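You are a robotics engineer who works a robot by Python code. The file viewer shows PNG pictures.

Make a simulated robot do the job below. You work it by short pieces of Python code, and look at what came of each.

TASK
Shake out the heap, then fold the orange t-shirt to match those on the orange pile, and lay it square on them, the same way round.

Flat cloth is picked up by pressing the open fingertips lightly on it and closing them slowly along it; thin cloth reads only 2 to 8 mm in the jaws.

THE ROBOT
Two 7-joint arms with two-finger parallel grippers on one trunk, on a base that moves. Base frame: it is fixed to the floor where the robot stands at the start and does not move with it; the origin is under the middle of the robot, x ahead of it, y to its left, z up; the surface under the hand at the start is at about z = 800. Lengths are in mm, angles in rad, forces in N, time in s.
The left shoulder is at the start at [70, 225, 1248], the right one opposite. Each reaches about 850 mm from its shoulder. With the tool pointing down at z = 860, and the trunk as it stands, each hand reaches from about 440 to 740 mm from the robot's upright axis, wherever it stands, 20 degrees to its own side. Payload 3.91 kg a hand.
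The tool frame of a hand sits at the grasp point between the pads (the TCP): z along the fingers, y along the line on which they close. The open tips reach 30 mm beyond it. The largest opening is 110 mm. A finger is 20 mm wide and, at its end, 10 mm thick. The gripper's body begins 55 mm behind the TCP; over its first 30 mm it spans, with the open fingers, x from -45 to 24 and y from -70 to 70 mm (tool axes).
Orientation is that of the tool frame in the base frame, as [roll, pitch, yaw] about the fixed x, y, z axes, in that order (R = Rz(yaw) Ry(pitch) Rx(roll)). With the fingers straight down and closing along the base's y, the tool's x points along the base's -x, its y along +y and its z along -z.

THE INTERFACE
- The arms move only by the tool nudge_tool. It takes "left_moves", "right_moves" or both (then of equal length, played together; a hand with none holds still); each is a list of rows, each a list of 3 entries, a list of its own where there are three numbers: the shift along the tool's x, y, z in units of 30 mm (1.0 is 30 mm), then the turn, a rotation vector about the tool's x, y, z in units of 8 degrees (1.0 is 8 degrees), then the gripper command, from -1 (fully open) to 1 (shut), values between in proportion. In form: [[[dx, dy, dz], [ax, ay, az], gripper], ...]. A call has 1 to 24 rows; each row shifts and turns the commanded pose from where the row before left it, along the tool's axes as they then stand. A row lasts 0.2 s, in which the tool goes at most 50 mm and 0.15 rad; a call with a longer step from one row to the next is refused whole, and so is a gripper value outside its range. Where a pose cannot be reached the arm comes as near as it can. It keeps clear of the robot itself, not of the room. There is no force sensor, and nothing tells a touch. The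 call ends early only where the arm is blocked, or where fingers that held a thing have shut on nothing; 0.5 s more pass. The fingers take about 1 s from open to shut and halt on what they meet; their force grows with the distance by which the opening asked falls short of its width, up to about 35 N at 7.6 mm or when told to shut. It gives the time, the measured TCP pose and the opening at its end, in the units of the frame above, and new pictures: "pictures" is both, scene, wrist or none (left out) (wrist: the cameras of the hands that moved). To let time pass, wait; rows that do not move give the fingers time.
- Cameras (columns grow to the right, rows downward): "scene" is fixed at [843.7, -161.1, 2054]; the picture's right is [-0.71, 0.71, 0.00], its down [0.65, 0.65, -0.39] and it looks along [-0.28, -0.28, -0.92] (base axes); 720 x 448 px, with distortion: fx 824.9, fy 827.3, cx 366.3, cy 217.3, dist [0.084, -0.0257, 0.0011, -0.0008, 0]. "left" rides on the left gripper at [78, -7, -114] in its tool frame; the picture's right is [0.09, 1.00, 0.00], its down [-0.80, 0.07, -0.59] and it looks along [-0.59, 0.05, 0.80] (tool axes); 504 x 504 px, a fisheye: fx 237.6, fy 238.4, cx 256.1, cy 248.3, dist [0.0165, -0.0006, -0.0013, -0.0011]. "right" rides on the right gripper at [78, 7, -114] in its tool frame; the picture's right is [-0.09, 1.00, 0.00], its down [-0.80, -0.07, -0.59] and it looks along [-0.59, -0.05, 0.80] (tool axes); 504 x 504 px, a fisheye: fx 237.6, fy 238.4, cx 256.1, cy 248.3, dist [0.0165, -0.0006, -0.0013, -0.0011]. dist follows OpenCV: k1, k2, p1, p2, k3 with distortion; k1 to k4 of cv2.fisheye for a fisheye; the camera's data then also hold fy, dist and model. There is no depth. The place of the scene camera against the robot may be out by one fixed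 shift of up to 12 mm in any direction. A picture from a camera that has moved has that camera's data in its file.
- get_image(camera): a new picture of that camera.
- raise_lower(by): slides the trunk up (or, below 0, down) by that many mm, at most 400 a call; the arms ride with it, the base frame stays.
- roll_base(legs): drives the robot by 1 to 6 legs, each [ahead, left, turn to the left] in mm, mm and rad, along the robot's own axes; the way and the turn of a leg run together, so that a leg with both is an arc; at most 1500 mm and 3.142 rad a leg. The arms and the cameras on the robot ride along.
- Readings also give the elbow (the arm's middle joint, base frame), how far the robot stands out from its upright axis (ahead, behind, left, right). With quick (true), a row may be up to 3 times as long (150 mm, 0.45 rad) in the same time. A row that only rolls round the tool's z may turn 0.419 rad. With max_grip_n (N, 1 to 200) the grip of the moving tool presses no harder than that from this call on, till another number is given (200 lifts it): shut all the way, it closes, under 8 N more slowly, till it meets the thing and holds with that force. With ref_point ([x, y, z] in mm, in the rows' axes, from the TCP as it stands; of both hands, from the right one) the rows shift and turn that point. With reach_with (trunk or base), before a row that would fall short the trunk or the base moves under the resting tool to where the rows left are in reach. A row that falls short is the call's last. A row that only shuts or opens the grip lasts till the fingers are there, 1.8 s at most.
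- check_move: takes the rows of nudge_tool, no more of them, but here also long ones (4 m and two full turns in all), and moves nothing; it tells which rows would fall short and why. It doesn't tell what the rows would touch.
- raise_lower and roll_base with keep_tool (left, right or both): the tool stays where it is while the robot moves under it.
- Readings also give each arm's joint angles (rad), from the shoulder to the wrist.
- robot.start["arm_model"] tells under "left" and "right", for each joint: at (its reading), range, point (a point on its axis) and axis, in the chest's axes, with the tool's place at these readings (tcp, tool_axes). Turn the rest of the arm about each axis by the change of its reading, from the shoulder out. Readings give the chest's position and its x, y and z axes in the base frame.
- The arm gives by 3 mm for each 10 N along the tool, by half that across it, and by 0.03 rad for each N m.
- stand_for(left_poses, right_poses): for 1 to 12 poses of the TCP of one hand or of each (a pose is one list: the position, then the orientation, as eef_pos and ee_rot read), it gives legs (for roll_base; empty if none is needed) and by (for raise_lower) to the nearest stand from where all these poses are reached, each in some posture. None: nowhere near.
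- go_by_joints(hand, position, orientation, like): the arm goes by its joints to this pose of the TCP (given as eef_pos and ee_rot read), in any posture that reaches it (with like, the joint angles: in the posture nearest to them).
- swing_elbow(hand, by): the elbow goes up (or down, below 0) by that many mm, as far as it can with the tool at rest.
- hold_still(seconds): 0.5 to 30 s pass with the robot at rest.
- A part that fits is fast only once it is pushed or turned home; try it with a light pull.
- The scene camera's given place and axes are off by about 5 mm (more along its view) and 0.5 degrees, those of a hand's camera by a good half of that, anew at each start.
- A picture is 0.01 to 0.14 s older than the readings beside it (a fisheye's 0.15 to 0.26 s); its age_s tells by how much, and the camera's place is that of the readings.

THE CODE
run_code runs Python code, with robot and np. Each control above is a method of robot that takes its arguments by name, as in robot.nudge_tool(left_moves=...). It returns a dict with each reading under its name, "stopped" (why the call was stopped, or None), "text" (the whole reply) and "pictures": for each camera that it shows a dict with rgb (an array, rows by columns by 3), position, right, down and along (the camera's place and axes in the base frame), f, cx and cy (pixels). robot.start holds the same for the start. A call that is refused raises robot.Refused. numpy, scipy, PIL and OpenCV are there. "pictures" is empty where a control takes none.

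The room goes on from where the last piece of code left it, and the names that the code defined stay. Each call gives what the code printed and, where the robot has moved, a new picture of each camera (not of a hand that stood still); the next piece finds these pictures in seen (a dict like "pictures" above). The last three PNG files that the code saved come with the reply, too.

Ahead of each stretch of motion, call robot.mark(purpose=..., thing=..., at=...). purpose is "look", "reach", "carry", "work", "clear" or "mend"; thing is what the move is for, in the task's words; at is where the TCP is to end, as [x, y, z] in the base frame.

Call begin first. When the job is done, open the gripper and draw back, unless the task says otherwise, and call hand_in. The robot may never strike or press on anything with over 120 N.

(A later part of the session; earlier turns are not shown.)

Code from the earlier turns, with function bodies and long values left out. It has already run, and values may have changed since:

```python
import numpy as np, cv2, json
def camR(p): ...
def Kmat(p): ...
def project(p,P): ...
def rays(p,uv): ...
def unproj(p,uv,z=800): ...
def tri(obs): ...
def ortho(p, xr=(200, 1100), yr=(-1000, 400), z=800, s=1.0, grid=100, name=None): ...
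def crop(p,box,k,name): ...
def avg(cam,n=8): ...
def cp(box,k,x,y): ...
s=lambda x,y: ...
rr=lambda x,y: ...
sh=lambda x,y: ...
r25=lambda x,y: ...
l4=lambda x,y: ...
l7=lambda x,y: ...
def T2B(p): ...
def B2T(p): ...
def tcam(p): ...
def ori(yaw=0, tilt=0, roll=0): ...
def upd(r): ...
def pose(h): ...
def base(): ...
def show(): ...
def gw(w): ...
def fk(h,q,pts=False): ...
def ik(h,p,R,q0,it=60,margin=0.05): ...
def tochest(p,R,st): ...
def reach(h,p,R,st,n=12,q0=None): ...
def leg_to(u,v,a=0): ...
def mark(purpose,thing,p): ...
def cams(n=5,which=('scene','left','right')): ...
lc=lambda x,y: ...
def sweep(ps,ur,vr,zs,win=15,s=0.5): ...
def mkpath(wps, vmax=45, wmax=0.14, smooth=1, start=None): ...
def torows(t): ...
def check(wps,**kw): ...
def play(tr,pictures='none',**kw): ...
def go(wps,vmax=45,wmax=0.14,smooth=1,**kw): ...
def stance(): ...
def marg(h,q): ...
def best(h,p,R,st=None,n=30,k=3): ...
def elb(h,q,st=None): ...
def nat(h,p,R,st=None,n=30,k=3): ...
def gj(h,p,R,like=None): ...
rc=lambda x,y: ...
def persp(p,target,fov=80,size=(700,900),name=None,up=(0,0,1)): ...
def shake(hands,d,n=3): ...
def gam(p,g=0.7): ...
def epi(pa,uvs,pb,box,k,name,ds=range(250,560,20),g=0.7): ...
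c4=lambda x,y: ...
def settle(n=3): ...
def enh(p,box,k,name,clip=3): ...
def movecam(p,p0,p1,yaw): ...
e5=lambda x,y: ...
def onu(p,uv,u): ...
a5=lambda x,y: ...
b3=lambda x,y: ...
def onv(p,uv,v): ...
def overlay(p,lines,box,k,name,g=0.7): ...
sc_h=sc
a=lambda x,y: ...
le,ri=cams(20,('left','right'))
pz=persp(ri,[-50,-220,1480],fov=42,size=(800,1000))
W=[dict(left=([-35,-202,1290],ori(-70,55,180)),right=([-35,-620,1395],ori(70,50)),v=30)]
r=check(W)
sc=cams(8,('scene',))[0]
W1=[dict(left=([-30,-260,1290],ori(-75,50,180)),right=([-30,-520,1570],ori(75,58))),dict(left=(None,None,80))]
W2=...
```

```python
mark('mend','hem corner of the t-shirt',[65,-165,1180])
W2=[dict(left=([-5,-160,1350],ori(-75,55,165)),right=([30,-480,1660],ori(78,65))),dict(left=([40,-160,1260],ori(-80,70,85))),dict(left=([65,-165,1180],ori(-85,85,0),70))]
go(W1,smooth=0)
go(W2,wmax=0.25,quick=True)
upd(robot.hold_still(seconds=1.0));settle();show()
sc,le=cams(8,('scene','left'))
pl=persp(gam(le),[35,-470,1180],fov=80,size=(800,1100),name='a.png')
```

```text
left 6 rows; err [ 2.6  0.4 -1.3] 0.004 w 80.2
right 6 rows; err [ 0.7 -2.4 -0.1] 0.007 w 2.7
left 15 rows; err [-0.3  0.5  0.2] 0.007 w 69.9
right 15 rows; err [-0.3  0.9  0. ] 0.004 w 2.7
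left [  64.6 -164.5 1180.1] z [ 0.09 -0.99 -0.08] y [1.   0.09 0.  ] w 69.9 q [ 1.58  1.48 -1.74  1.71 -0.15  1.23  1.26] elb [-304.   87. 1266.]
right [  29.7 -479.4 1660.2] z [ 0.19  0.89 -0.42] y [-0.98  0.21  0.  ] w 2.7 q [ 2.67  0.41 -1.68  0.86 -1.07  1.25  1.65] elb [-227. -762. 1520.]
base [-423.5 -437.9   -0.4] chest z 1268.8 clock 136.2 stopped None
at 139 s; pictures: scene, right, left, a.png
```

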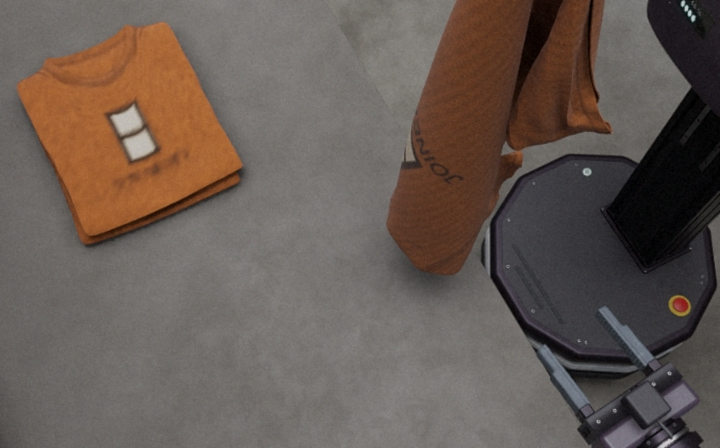

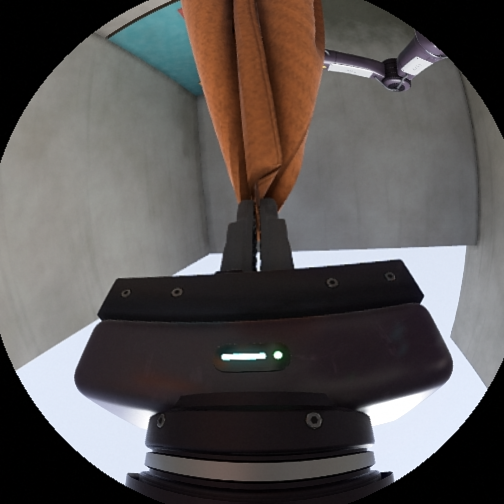

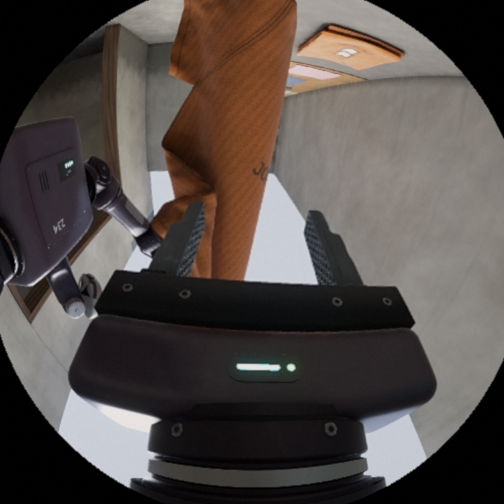

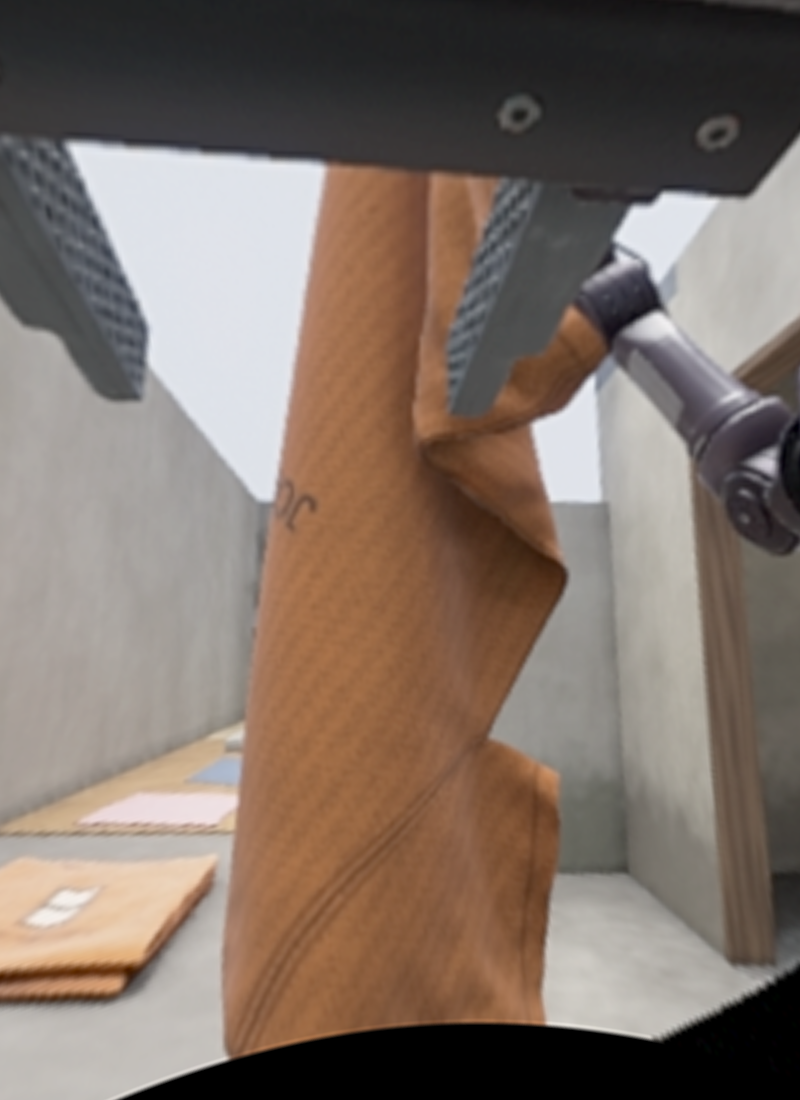

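```python
sc,le=cams(12,('scene','left'))
enh(sc,(490,0,640,190),6,'a.png',3)
print('corner',tri([(pl,(608,345)),(sc,(611,132))]))
print('fold',tri([(pl,(422,445)),(sc,(510,148))]))
pz=persp(gam(le),[-60,-440,1230],fov=35,size=(900,900));enh(pz,(0,0,900,900),1,'b.png',2)
```

```text
corner (array([ -64.62, -343.86, 1262.62]), [1.0, 1.0])
fold (array([  25.26, -391.28, 1225.76]), [0.1, 0.1])
at 139 s; pictures: a.png, b.png
```

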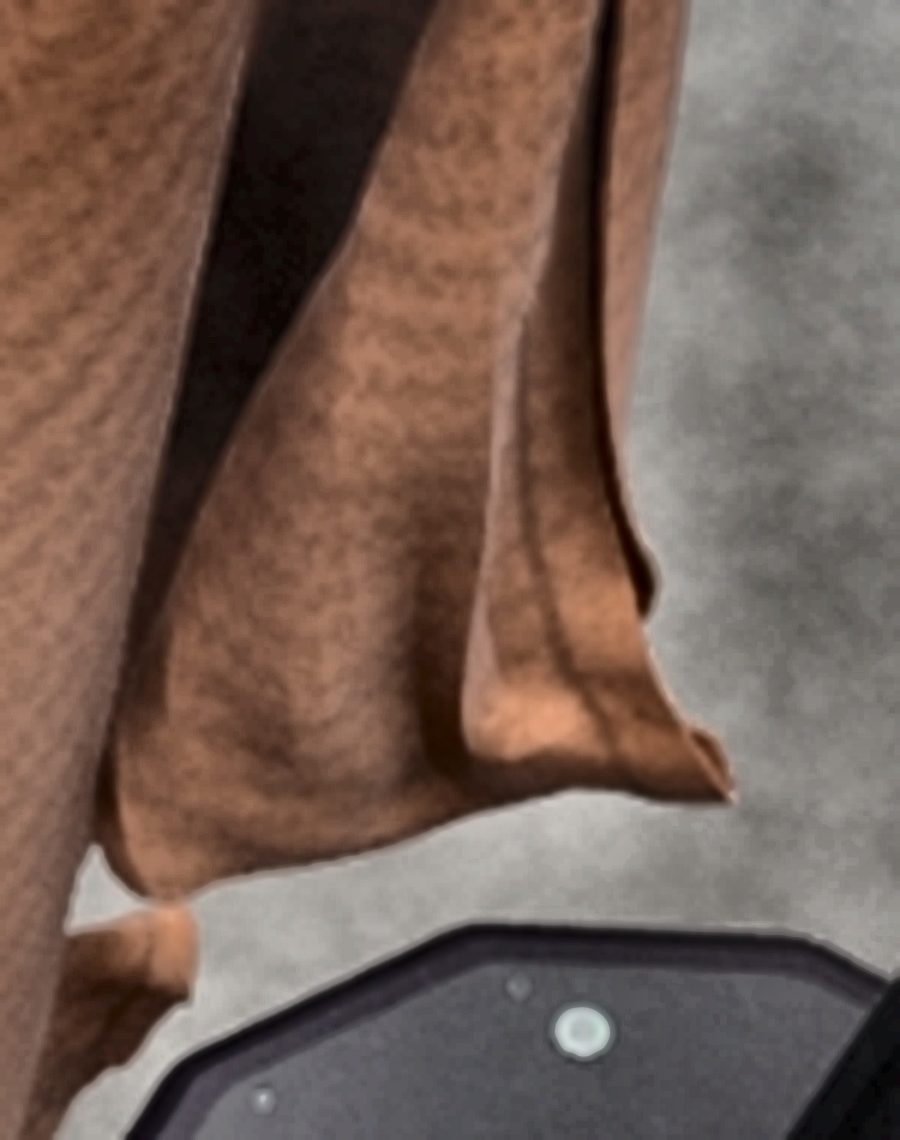

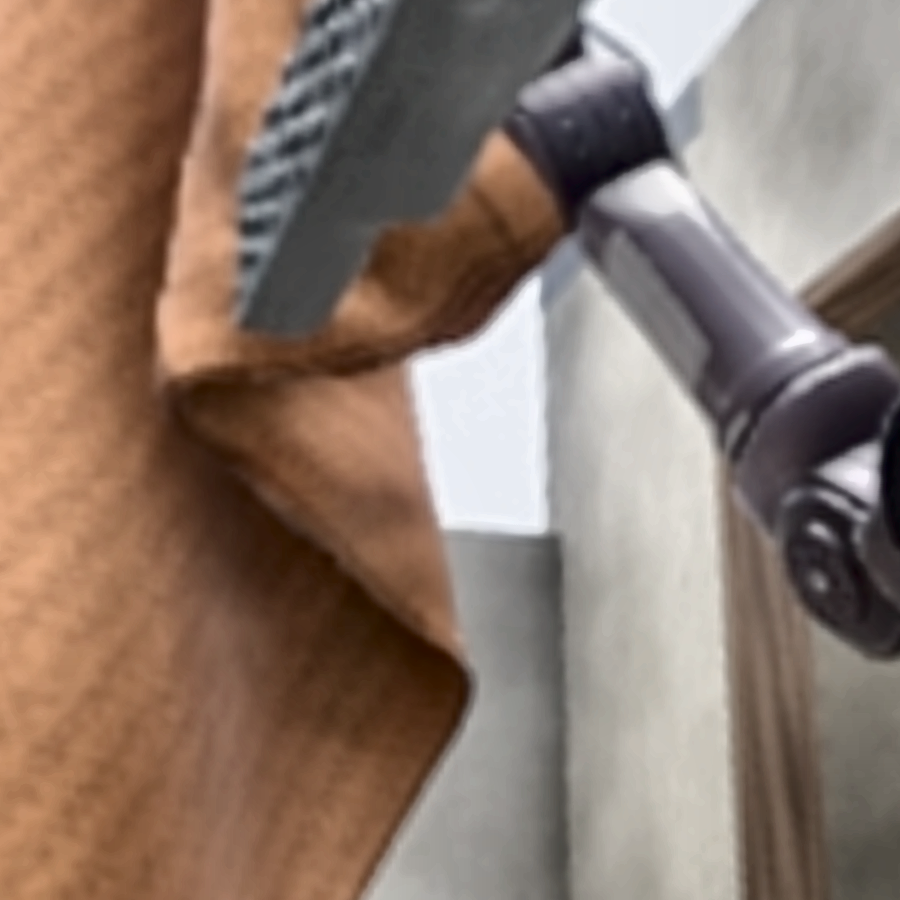

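```python
W=[dict(right=([90,-510,1650],ori(45,66)),left=([50,-195,1250],ori(-78,88,0),60),n=8)]
r=check(W)
if 'fall short' not in r['text']:
    go(W);upd(robot.hold_still(seconds=1.0));settle();show()
    sc,le=cams(12,('scene','left'))
    pz=persp(gam(le),[75,-350,1255],fov=55,size=(900,900));enh(pz,(0,0,900,900),1,'a.png',2)
    enh(sc,(400,60,600,280),5,'b.png',3)
```

```text
8 rows: every row is in reach
left 8 rows; err [ 0.3 -0.6 -0.5] 0.004 w 59.3
right 8 rows; err [ 0.5 -0.3 -0.2] 0.004 w 2.7
left [  50.1 -195.7 1249.5] z [ 0.21 -0.98 -0.03] y [ 0.98  0.21 -0.  ] w 59.3 q [ 1.61  1.59 -1.63  1.93 -0.06  1.02  1.5 ] elb [-339.   91. 1268.]
right [  90.  -510.3 1649.9] z [ 0.64  0.65 -0.4 ] y [-0.71  0.7   0.  ] w 2.7 q [ 2.68  0.47 -1.61  1.03 -1.18  0.66  1.9 ] elb [-233. -779. 1516.]
base [-423.5 -437.9   -0.4] chest z 1268.8 clock 142.4 stopped None
at 148 s; pictures: scene, right, left, a.png, b.png
```

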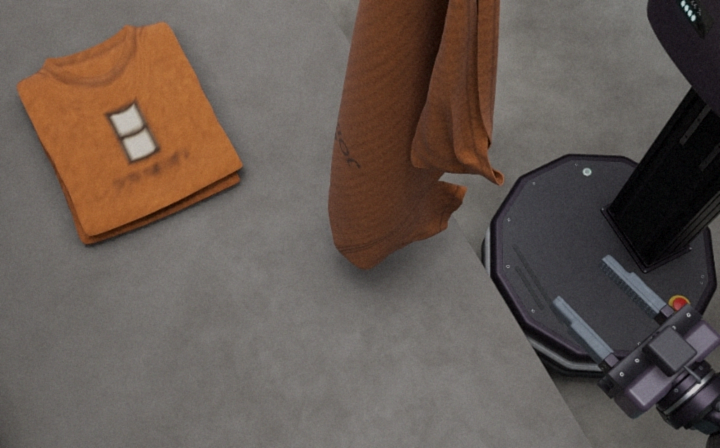

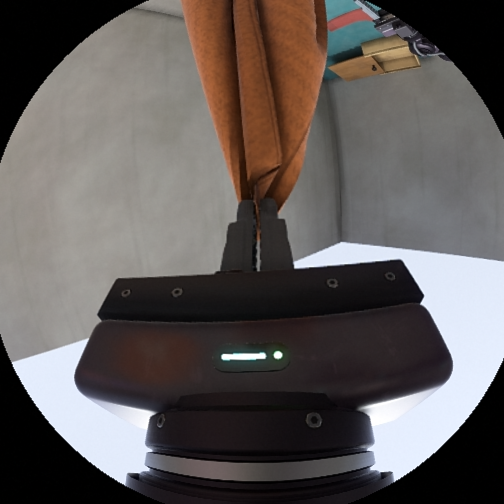

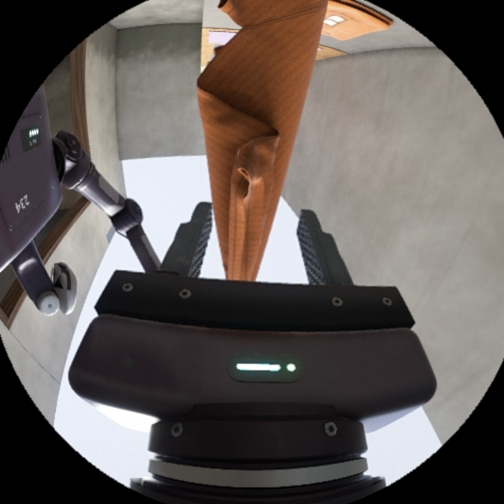

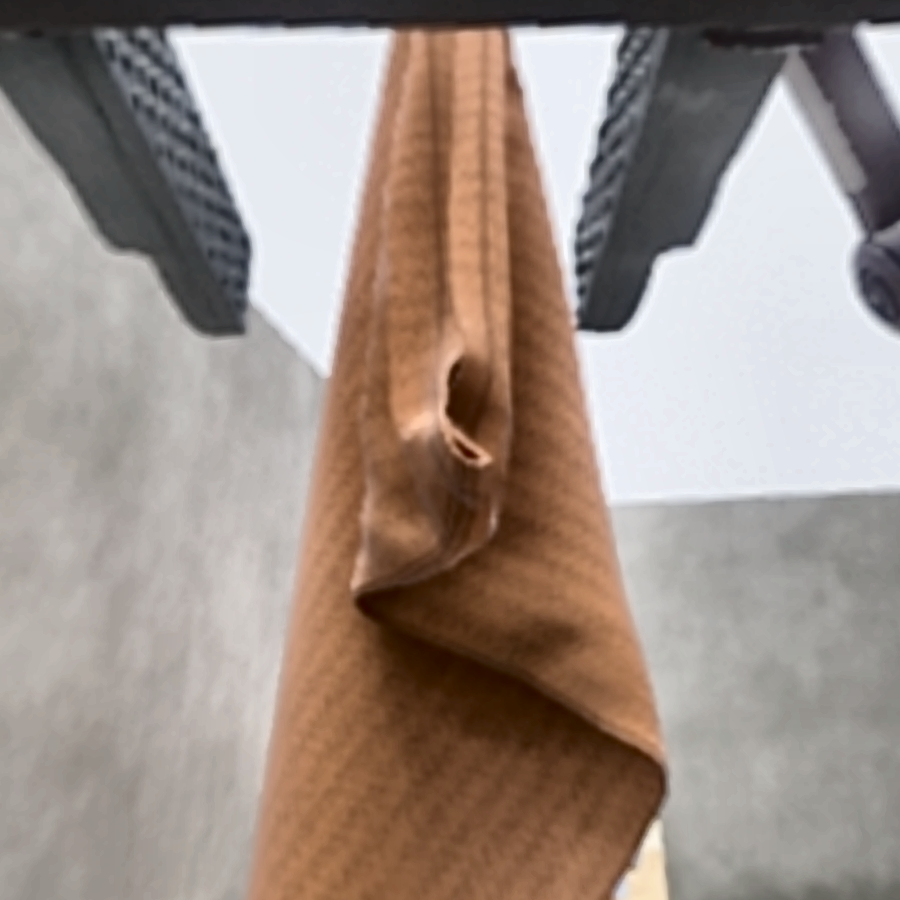

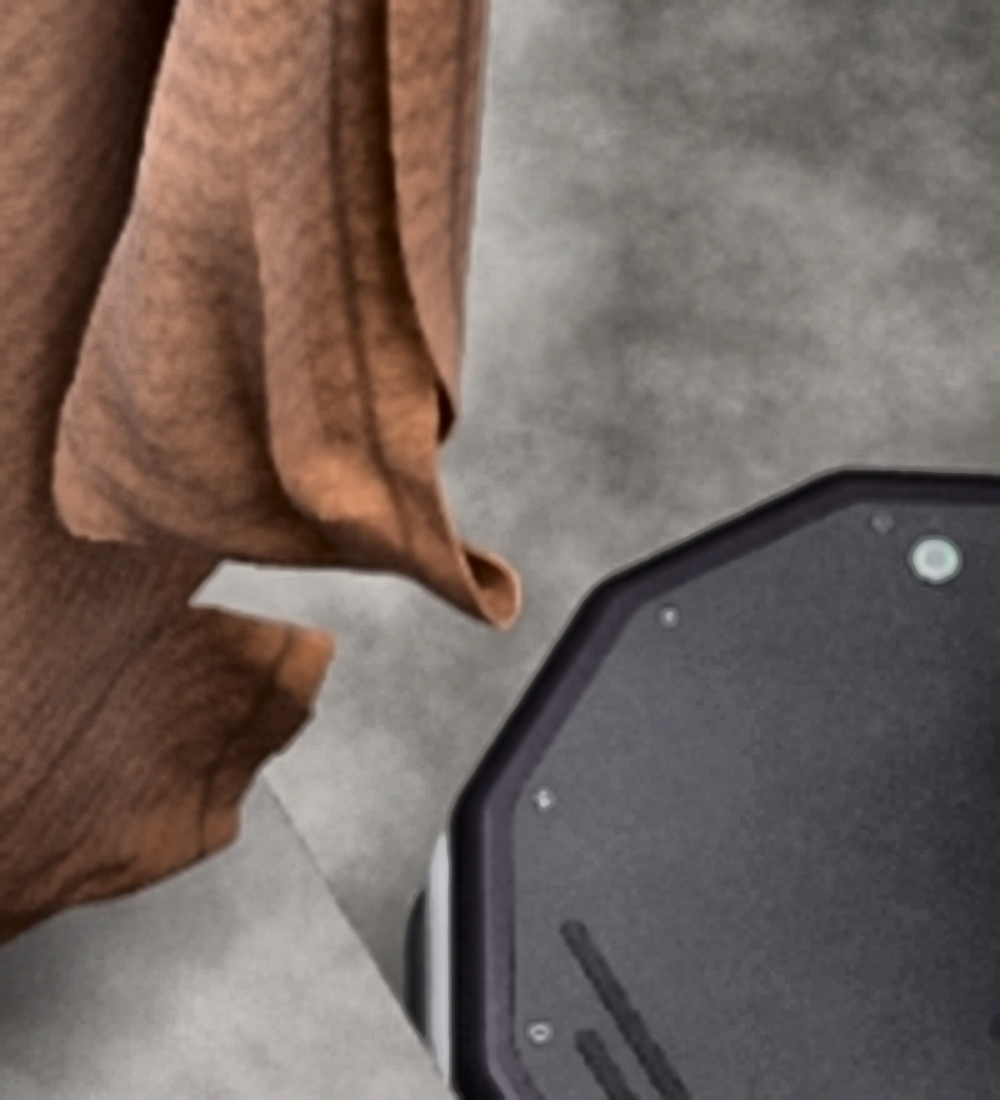

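```python
c=lambda x,y:cp((400,60),5,x,y)
p,R=pose('left')
for nm,a,b in [('corner',(486,463),c(516,600)),('corner2',(455,455),c(505,627)),('slit top',(460,352),c(442,430)),('fold',(355,597),c(62,520))]:
    X,e=tri([(pz,a),(sc,b)]);print(nm,X,e,R.T@(X-p))
```

```text
corner [  63.05 -352.64 1250.79] [0.5, 0.5] [ -6.35 -20.28 156.07]
corner2 [  70.91 -347.16 1253.05] [2.0, 2.0] [ -8.5  -11.45 152.29]
slit top [  75.92 -375.65 1300.87] [0.7, 0.7] [-57.24 -12.64 179.61]
fold [ 131.02 -428.39 1217.71] [0.7, 0.7] [ 23.7   30.37 245.42]
at 148 s; pictures: none, as the robot has not moved
```

```python
R=ori(-70,88,0);T=np.array([67,-349,1261.])
W=[dict(left=(T-70*R[:,2],R,50)),dict(left=(T,R,50),v=25),dict(left=(None,None,0))]
r=check(W)
if 'fall short' not in r['text']:
    mark('mend','hem corner of the t-shirt',T)
    go(W,smooth=0);show()
```

```text
5 rows: every row is in reach
left 6 rows; err [ 0.5 -0.4  0.2] 0.006 w 2.7
left [  67.5 -349.4 1261.2] z [ 0.34 -0.94 -0.04] y [ 0.94  0.34 -0.  ] w 2.7 q [ 1.63  1.33 -1.63  2.15 -0.03  0.41  1.57] elb [-262.   77. 1274.]
right [  90.1 -510.8 1649.8] z [ 0.64  0.65 -0.4 ] y [-0.71  0.7   0.  ] w 2.7 q [ 2.68  0.48 -1.61  1.03 -1.18  0.66  1.9 ] elb [-233. -779. 1516.]
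base [-423.5 -437.9   -0.4] chest z 1269.1 clock 150.7 stopped None
at 151 s; pictures: scene, left
```

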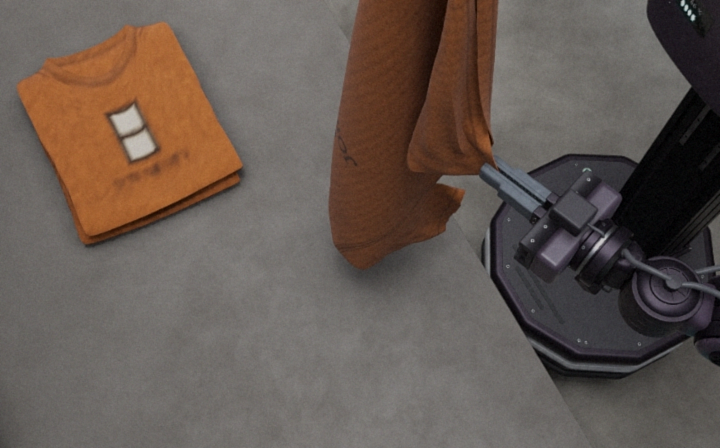

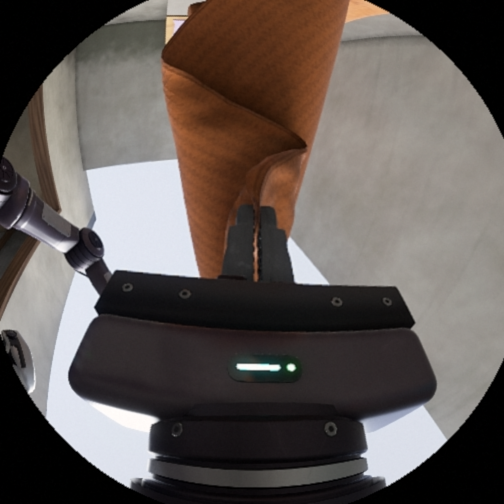

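```python
W=[dict(left=([30,-250,1420],ori(-72,70)),right=([40,-580,1620],ori(58,58))),dict(left=([-20,-195,1540],ori(-70,50)),right=([-20,-625,1540],ori(70,50)))]
r=check(W)
if 'fall short' not in r['text']:
    mark('carry','the t-shirt',[-20,-625,1540])
    go(W);upd(robot.hold_still(seconds=1.0));settle();show()
    sc,le,ri=cams(8)
    enh(sc,(380,0,720,420),2.6,'a.png',2)
```

```text
4 rows: left hand would fall short: row 4 (row 4: joint 1, 5 at its end (1 is at the shoulder); short by 18.0 mm and 0.052 rad; another posture of the arm reaches the last pose; with reach_with the robot looks for a place from which the rows are in reach)
at 152 s; pictures: scene
```

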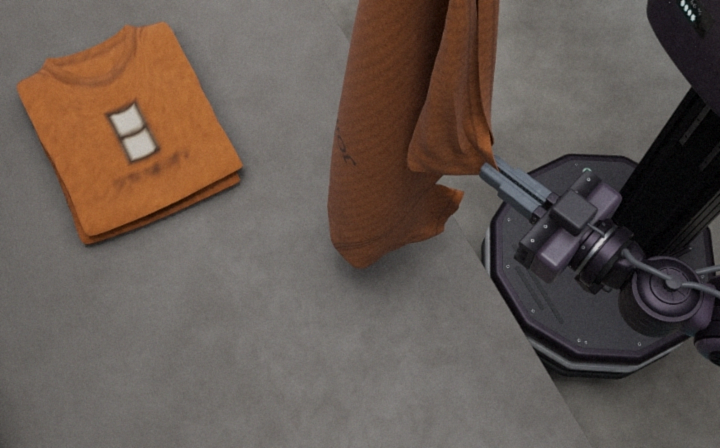

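```python
W=[dict(left=([30,-260,1400],ori(-68,76)),right=([40,-580,1600],ori(55,66))),dict(left=([-30,-200,1480],ori(-62,64)),right=([-30,-630,1480],ori(62,64)))]
r=check(W)
if 'fall short' not in r['text']:
    mark('carry','the t-shirt',[-30,-630,1480])
    go(W,vmax=35);upd(robot.hold_still(seconds=1.0));settle();show()
    sc,le,ri=cams(8)
    enh(sc,(380,0,720,420),2.6,'a.png',2)
```

```text
4 rows: every row is in reach
left 10 rows; err [-2.1 -1.3  0. ] 0.004 w 2.7
right 10 rows; err [ 0.2 -0.5 -0.3] 0.009 w 2.7
left [ -32.2 -201.5 1480.1] z [ 0.42 -0.79 -0.44] y [0.88 0.47 0.  ] w 2.7 q [ 2.38  1.32 -1.24  1.81 -1.34  0.85  1.66] elb [-292.   76. 1341.]
right [ -30.4 -630.6 1479.9] z [ 0.43  0.79 -0.43] y [-0.88  0.47 -0.01] w 2.7 q [ 2.49  1.3  -1.4   1.89 -1.15  0.83  1.82] elb [-299. -943. 1351.]
base [-423.5 -437.9   -0.4] chest z 1269.3 clock 156.3 stopped None
at 158 s; pictures: scene, right, left, a.png
```

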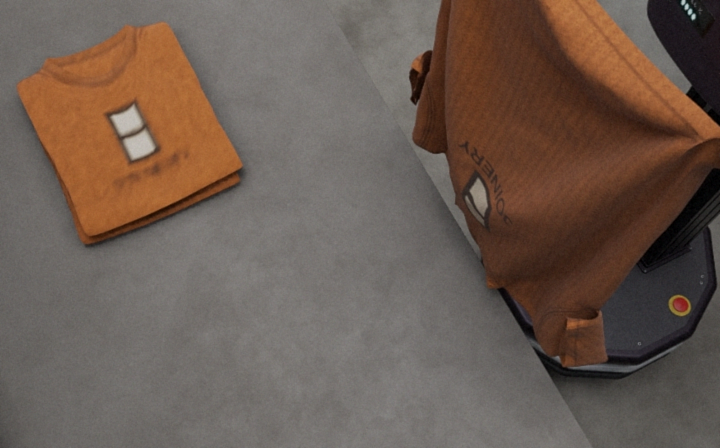

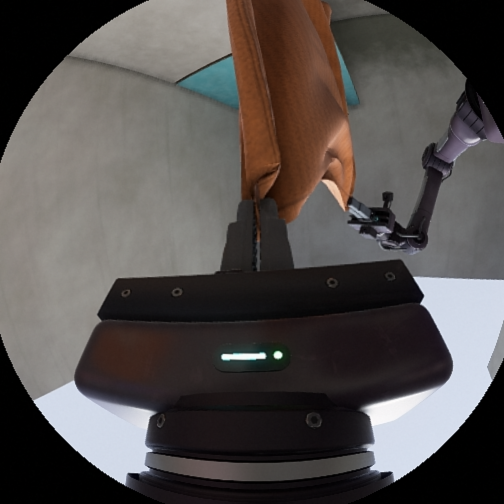

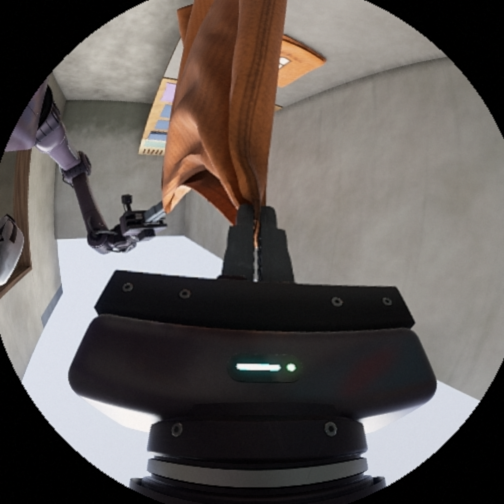

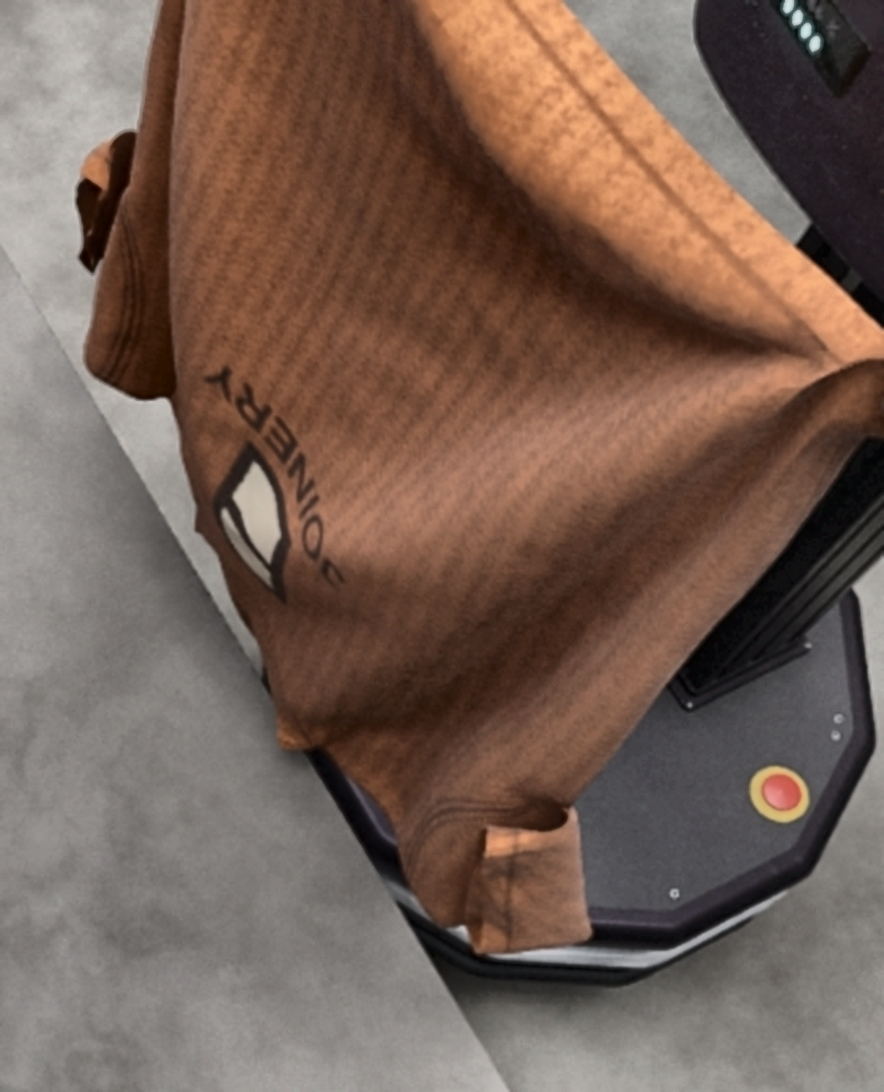

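```python
go([dict(left=([-32,-183,1480],ori(-62,62)),right=([-32,-647,1480],ori(62,62)),n=3)]);upd(robot.hold_still(seconds=0.5));settle();show()
sc,le,ri=cams(8)
enh(sc,(380,0,720,420),2.6,'a.png',2)
```

```text
left 3 rows; err [ 0.6  1.1 -0.1] 0.005 w 2.7
right 3 rows; err [-0.6  0.3  0.5] 0.007 w 2.7
left [ -31.2 -182.2 1479.8] z [ 0.42 -0.78 -0.47] y [0.88 0.47 0.  ] w 2.7 q [ 2.51  1.31 -1.38  1.74 -1.42  0.89  1.55] elb [-297.   76. 1350.]
right [ -32.5 -646.8 1480.4] z [ 0.41  0.78 -0.47] y [-0.89  0.46  0.  ] w 2.7 q [ 2.56  1.28 -1.47  1.83 -1.24  0.89  1.73] elb [-300. -941. 1358.]
base [-423.5 -437.9   -0.4] chest z 1268.8 clock 160.4 stopped None
at 162 s; pictures: scene, right, left, a.png
```

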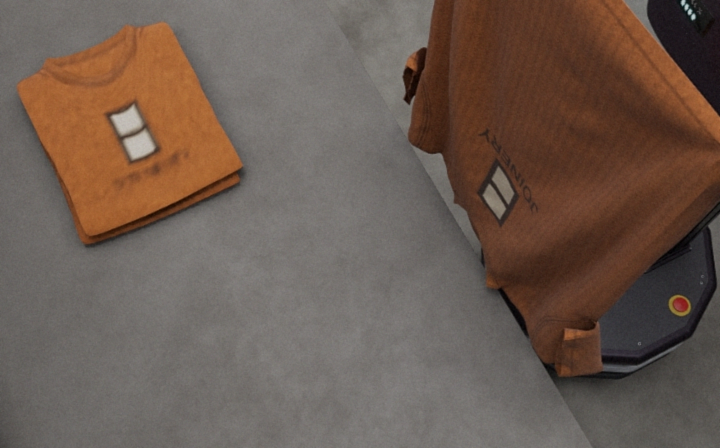

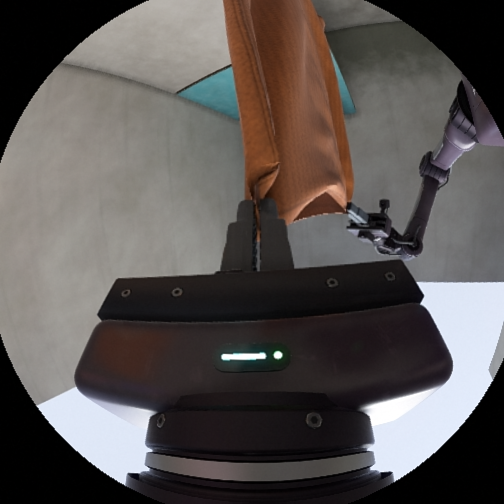

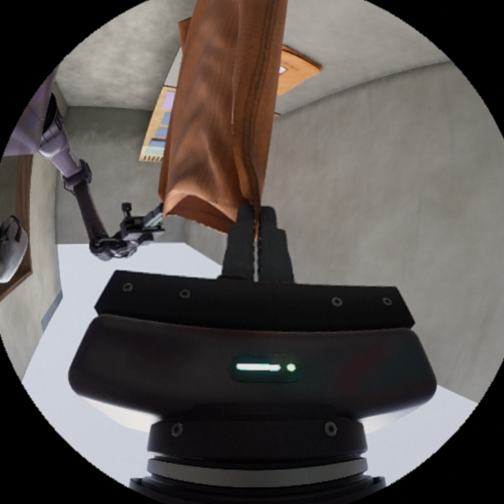

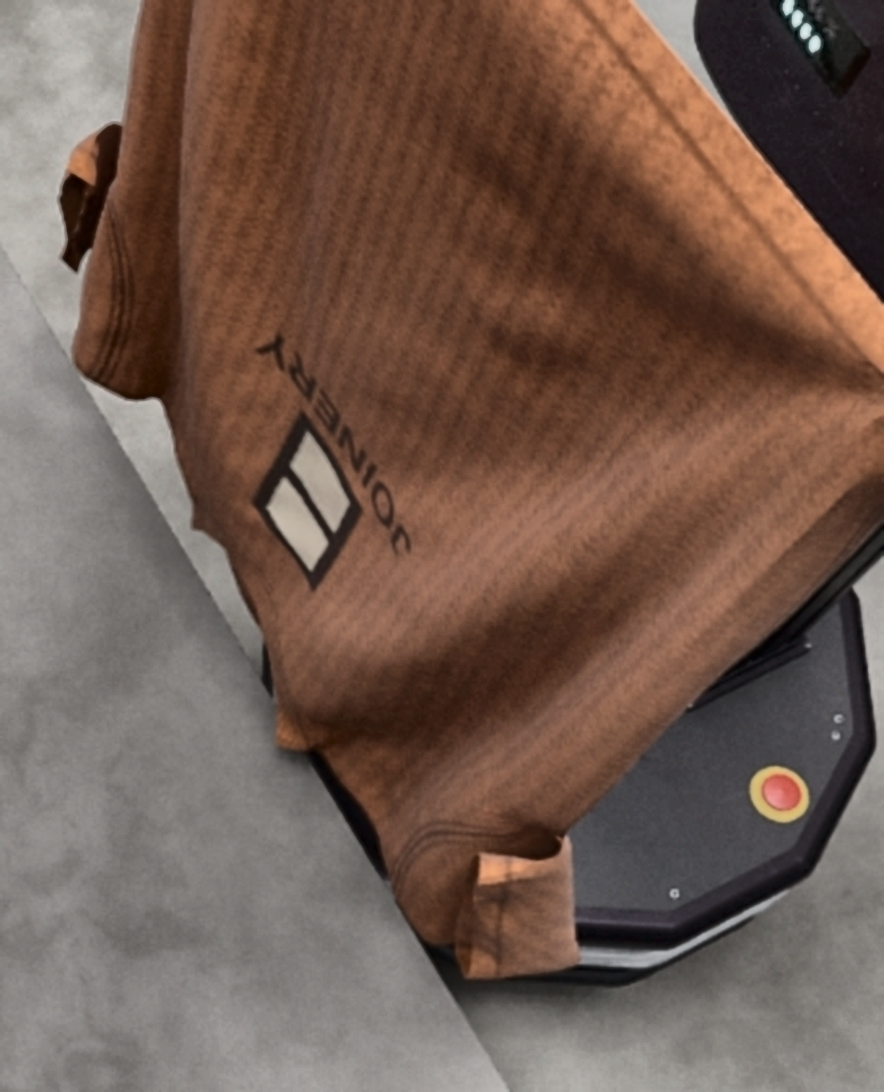

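```python
a=lambda x,y:cp((380,0),2.6,x,y)
for u in(-10,-25,-40):
    print(u,onu(sc,[a(193,527),a(278,748),a(75,360),a(430,945),a(470,975),a(75,270)],u).round().tolist())
enh(le,(140,150,290,260),7,'a.png',2);enh(ri,(240,150,390,260),7,'b.png',2)
```

```text
-10 [[-10.0, -500.0, 823.0], [-10.0, -372.0, 728.0], [-10.0, -652.0, 794.0], [-10.0, -213.0, 787.0], [-10.0, -184.0, 823.0], [-10.0, -662.0, 894.0]]
-25 [[-25.0, -517.0, 775.0], [-25.0, -384.0, 676.0], [-25.0, -674.0, 744.0], [-25.0, -218.0, 737.0], [-25.0, -188.0, 775.0], [-25.0, -685.0, 848.0]]
-40 [[-40.0, -533.0, 726.0], [-40.0, -395.0, 624.0], [-40.0, -697.0, 695.0], [-40.0, -223.0, 687.0], [-40.0, -192.0, 726.0], [-40.0, -708.0, 803.0]]
at 162 s; pictures: a.png, b.png
```

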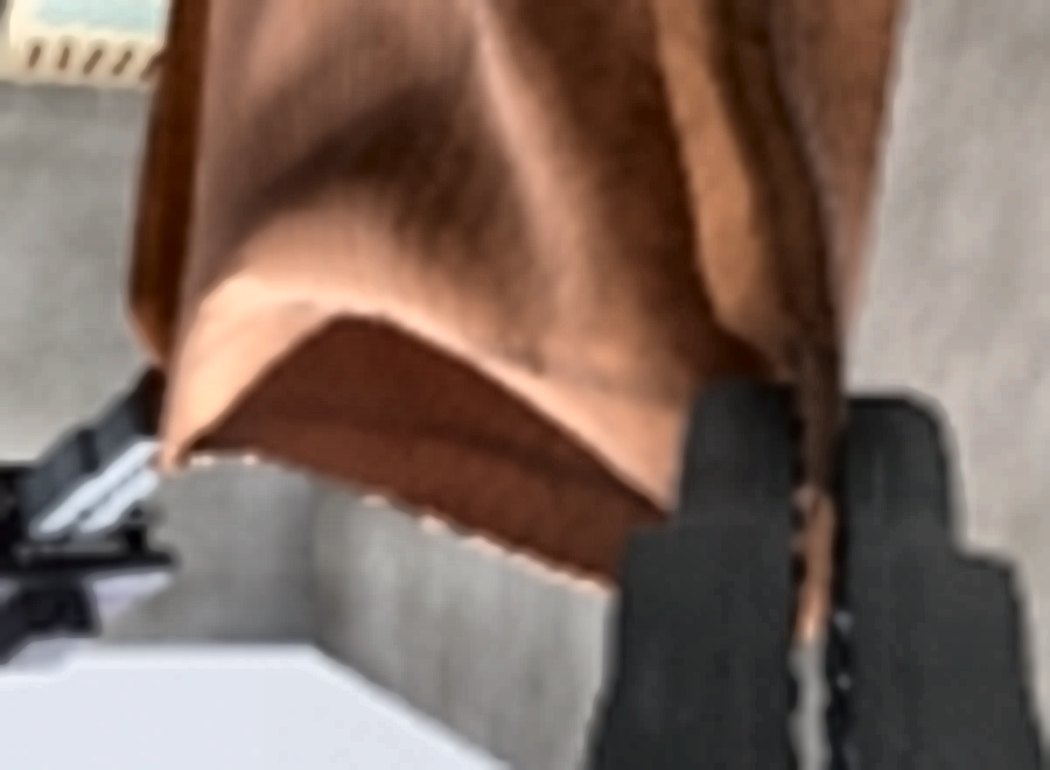

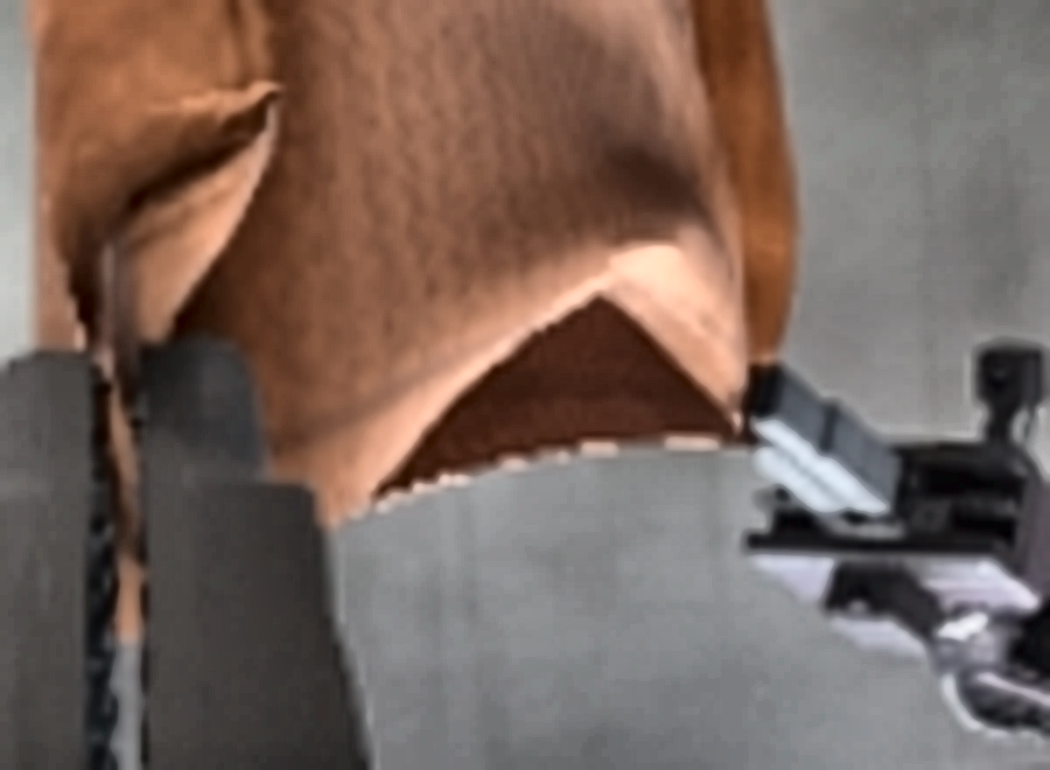

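```python
def pair(u,z,vc=-400,d=476,yaw=55,tilt=64,w=None,**kw):
    return dict(left=([u,vc+d/2,z],ori(-yaw,tilt),w),right=([u,vc-d/2,z],ori(yaw,tilt),w),**kw)
W=[pair(-85,1470,-410,470,58,66),pair(-85,1355,-405,472,58,66),pair(60,1340,-400,474,55,62),pair(215,1240,-400,474,52,58),pair(345,1100,-400,474,48,54)]
r=check(W)
if 'fall short' not in r['text']:
    mark('carry','the t-shirt',[345,-637,1100])
    go(W,vmax=32);show()
```

```text
8 rows: every row is in reach
left 23 rows; err [ 1.1  0.3 -2.2] 0.001 w 2.7
right 23 rows; err [ 0.3 -1.6 -0.1] 0.005 w 2.7
left [ 346.1 -162.7 1097.8] z [ 0.54 -0.6  -0.59] y [0.74 0.67 0.  ] w 2.7 q [ 1.67  0.68 -1.87  0.82 -0.51  0.68  1.32] elb [-108.  -35. 1287.]
right [ 345.3 -638.6 1099.9] z [ 0.54  0.6  -0.59] y [-0.75  0.67 -0.  ] w 2.7 q [ 1.7   0.63 -1.91  0.94 -0.44  0.56  1.45] elb [-103. -821. 1294.]
base [-423.5 -437.9   -0.4] chest z 1268.8 clock 167.7 stopped None
at 168 s; pictures: scene, right, left
```

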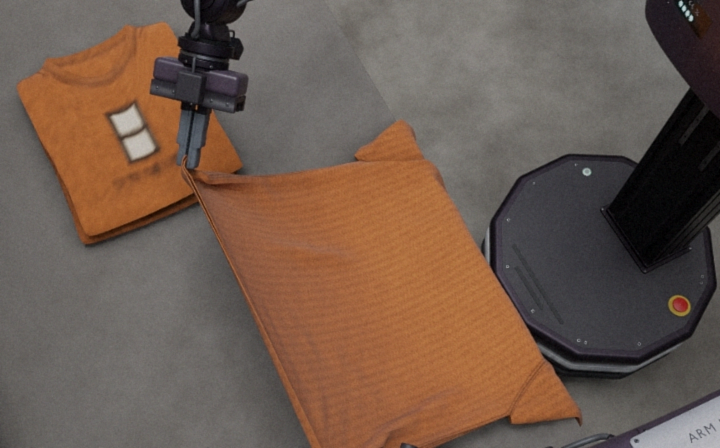

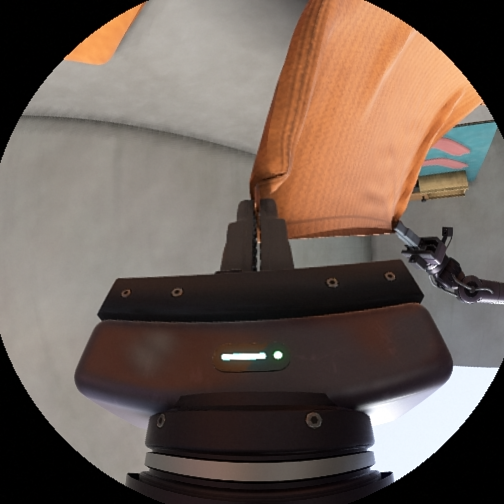

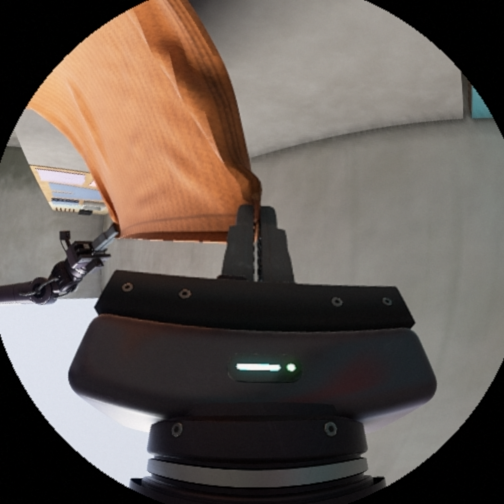

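```python
sc=cams(8,('scene',))[0]
im=ortho(sc,(-100,400),(-850,-50),z=803,s=1.5,grid=50,name='a.png')
enh(sc,(340,100,480,240),6,'b.png',2)
enh(sc,(480,320,620,448),6,'c.png',2)
```

```text
at 168 s; pictures: a.png, b.png, c.png
```

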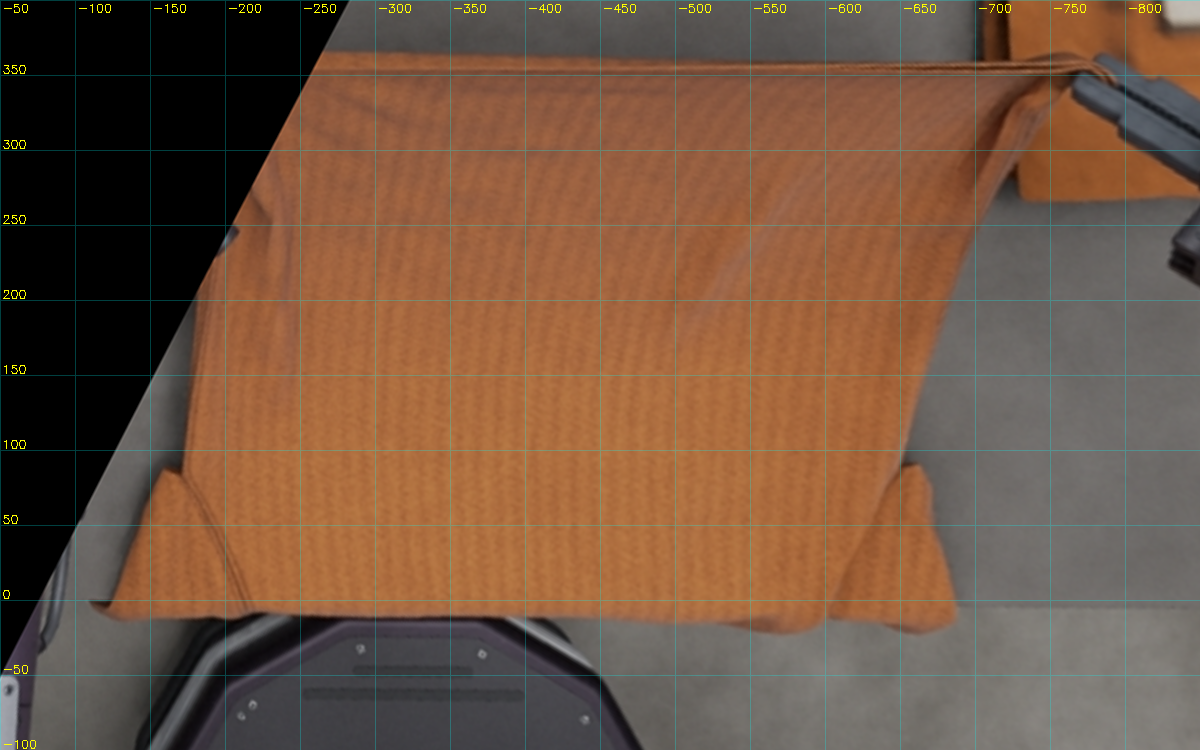

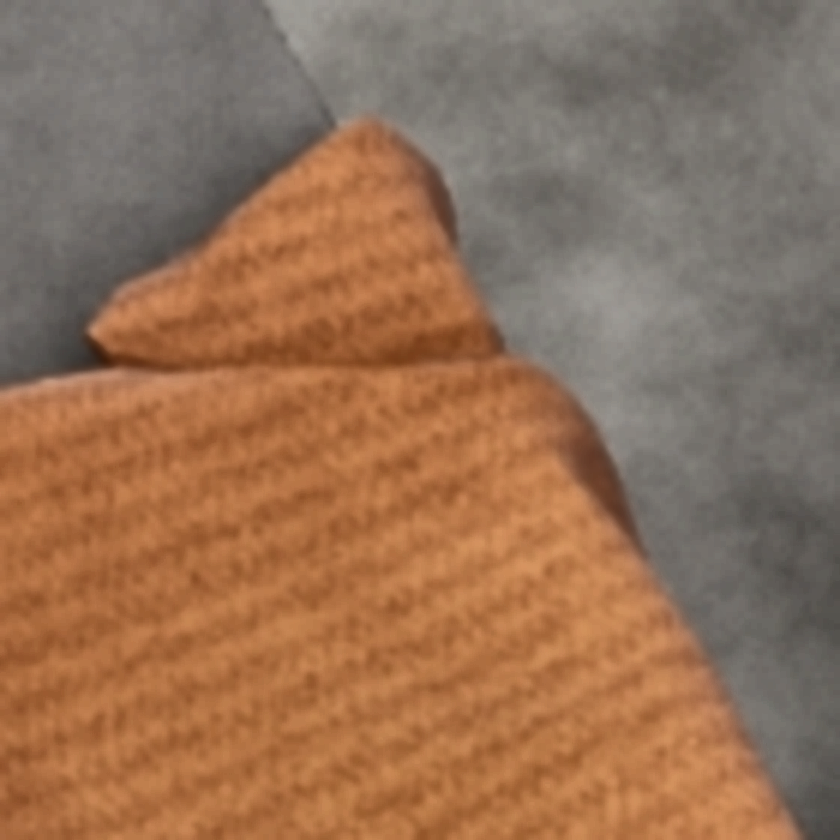

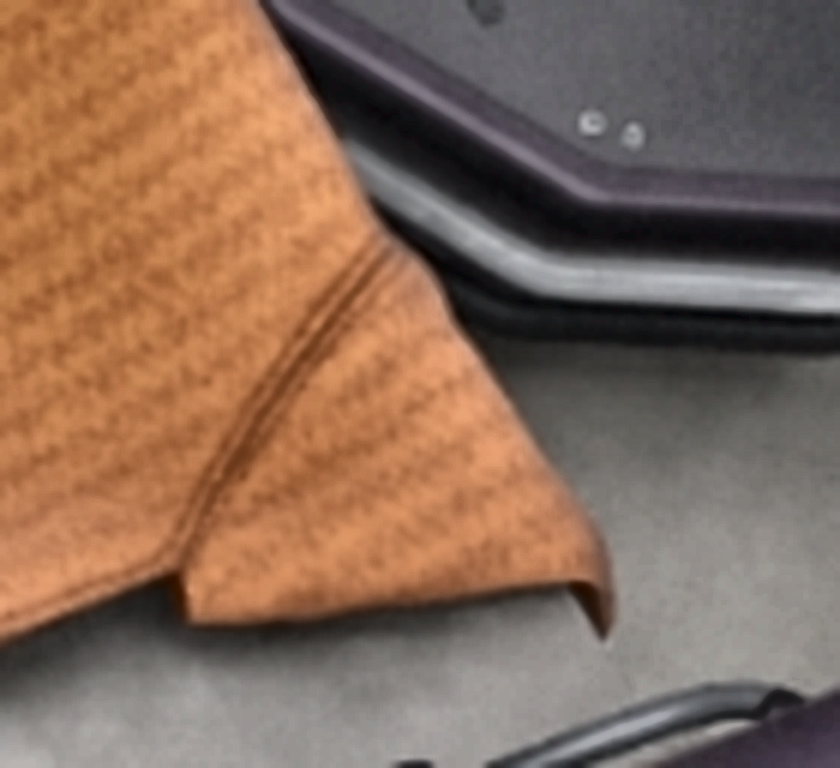

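```python
mark('carry','the t-shirt',[585,-637,835])
r=upd(robot.roll_base(legs=[leg_to(-130,-400,0)],keep_tool='both'));show()
W=[pair(470,990,-400,474,50,42),pair(560,880,-400,474,50,34),pair(590,835,-400,474,50,32)]
check(W)
```

```text
left [ 346.8 -164.1 1098.2] z [ 0.54 -0.6  -0.59] y [0.75 0.67 0.  ] w 2.7 q [ 1.72  1.62 -1.76  2.21 -0.61  0.18  1.4 ] elb [ -53.  129. 1266.]
right [ 345.  -640.3 1100.5] z [ 0.54  0.6  -0.59] y [-0.74  0.67 -0.  ] w 2.7 q [ 1.84  1.65 -1.86  2.21 -0.64  0.2   1.37] elb [ -62. -922. 1263.]
base [-132.3 -395.5    0. ] chest z 1269.0 clock 174.8 stopped None
5 rows: every row is in reach
at 175 s; pictures: scene
```

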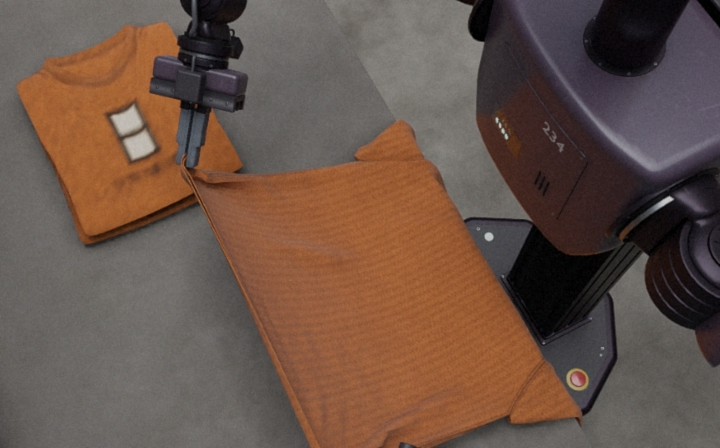

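```python
go([pair(470,990,-400,474,50,42),pair(560,862,-400,474,50,34)],vmax=28);show()
sc,le,ri=cams(6)
im=ortho(sc,(-100,700),(-850,-50),z=803,s=1.3,grid=50,name='a.png')
```

```text
left 12 rows; err [-0.3  0.2  0.6] 0.006 w 2.7
right 12 rows; err [-0.  -0.2  0.7] 0.004 w 2.7
left [ 559.7 -162.8  862.6] z [ 0.36 -0.43 -0.83] y [0.77 0.64 0.  ] w 2.7 q [ 1.36  0.59 -1.91  0.88 -0.54  0.4   1.21] elb [ 193.  -21. 1209.]
right [ 560.  -637.2  862.7] z [ 0.36  0.43 -0.83] y [-0.77  0.64  0.  ] w 2.7 q [ 1.4   0.58 -2.    0.88 -0.48  0.44  1.27] elb [ 195. -771. 1216.]
base [-132.4 -395.5    0. ] chest z 1269.1 clock 177.8 stopped None
at 178 s; pictures: scene, right, left, a.png
```

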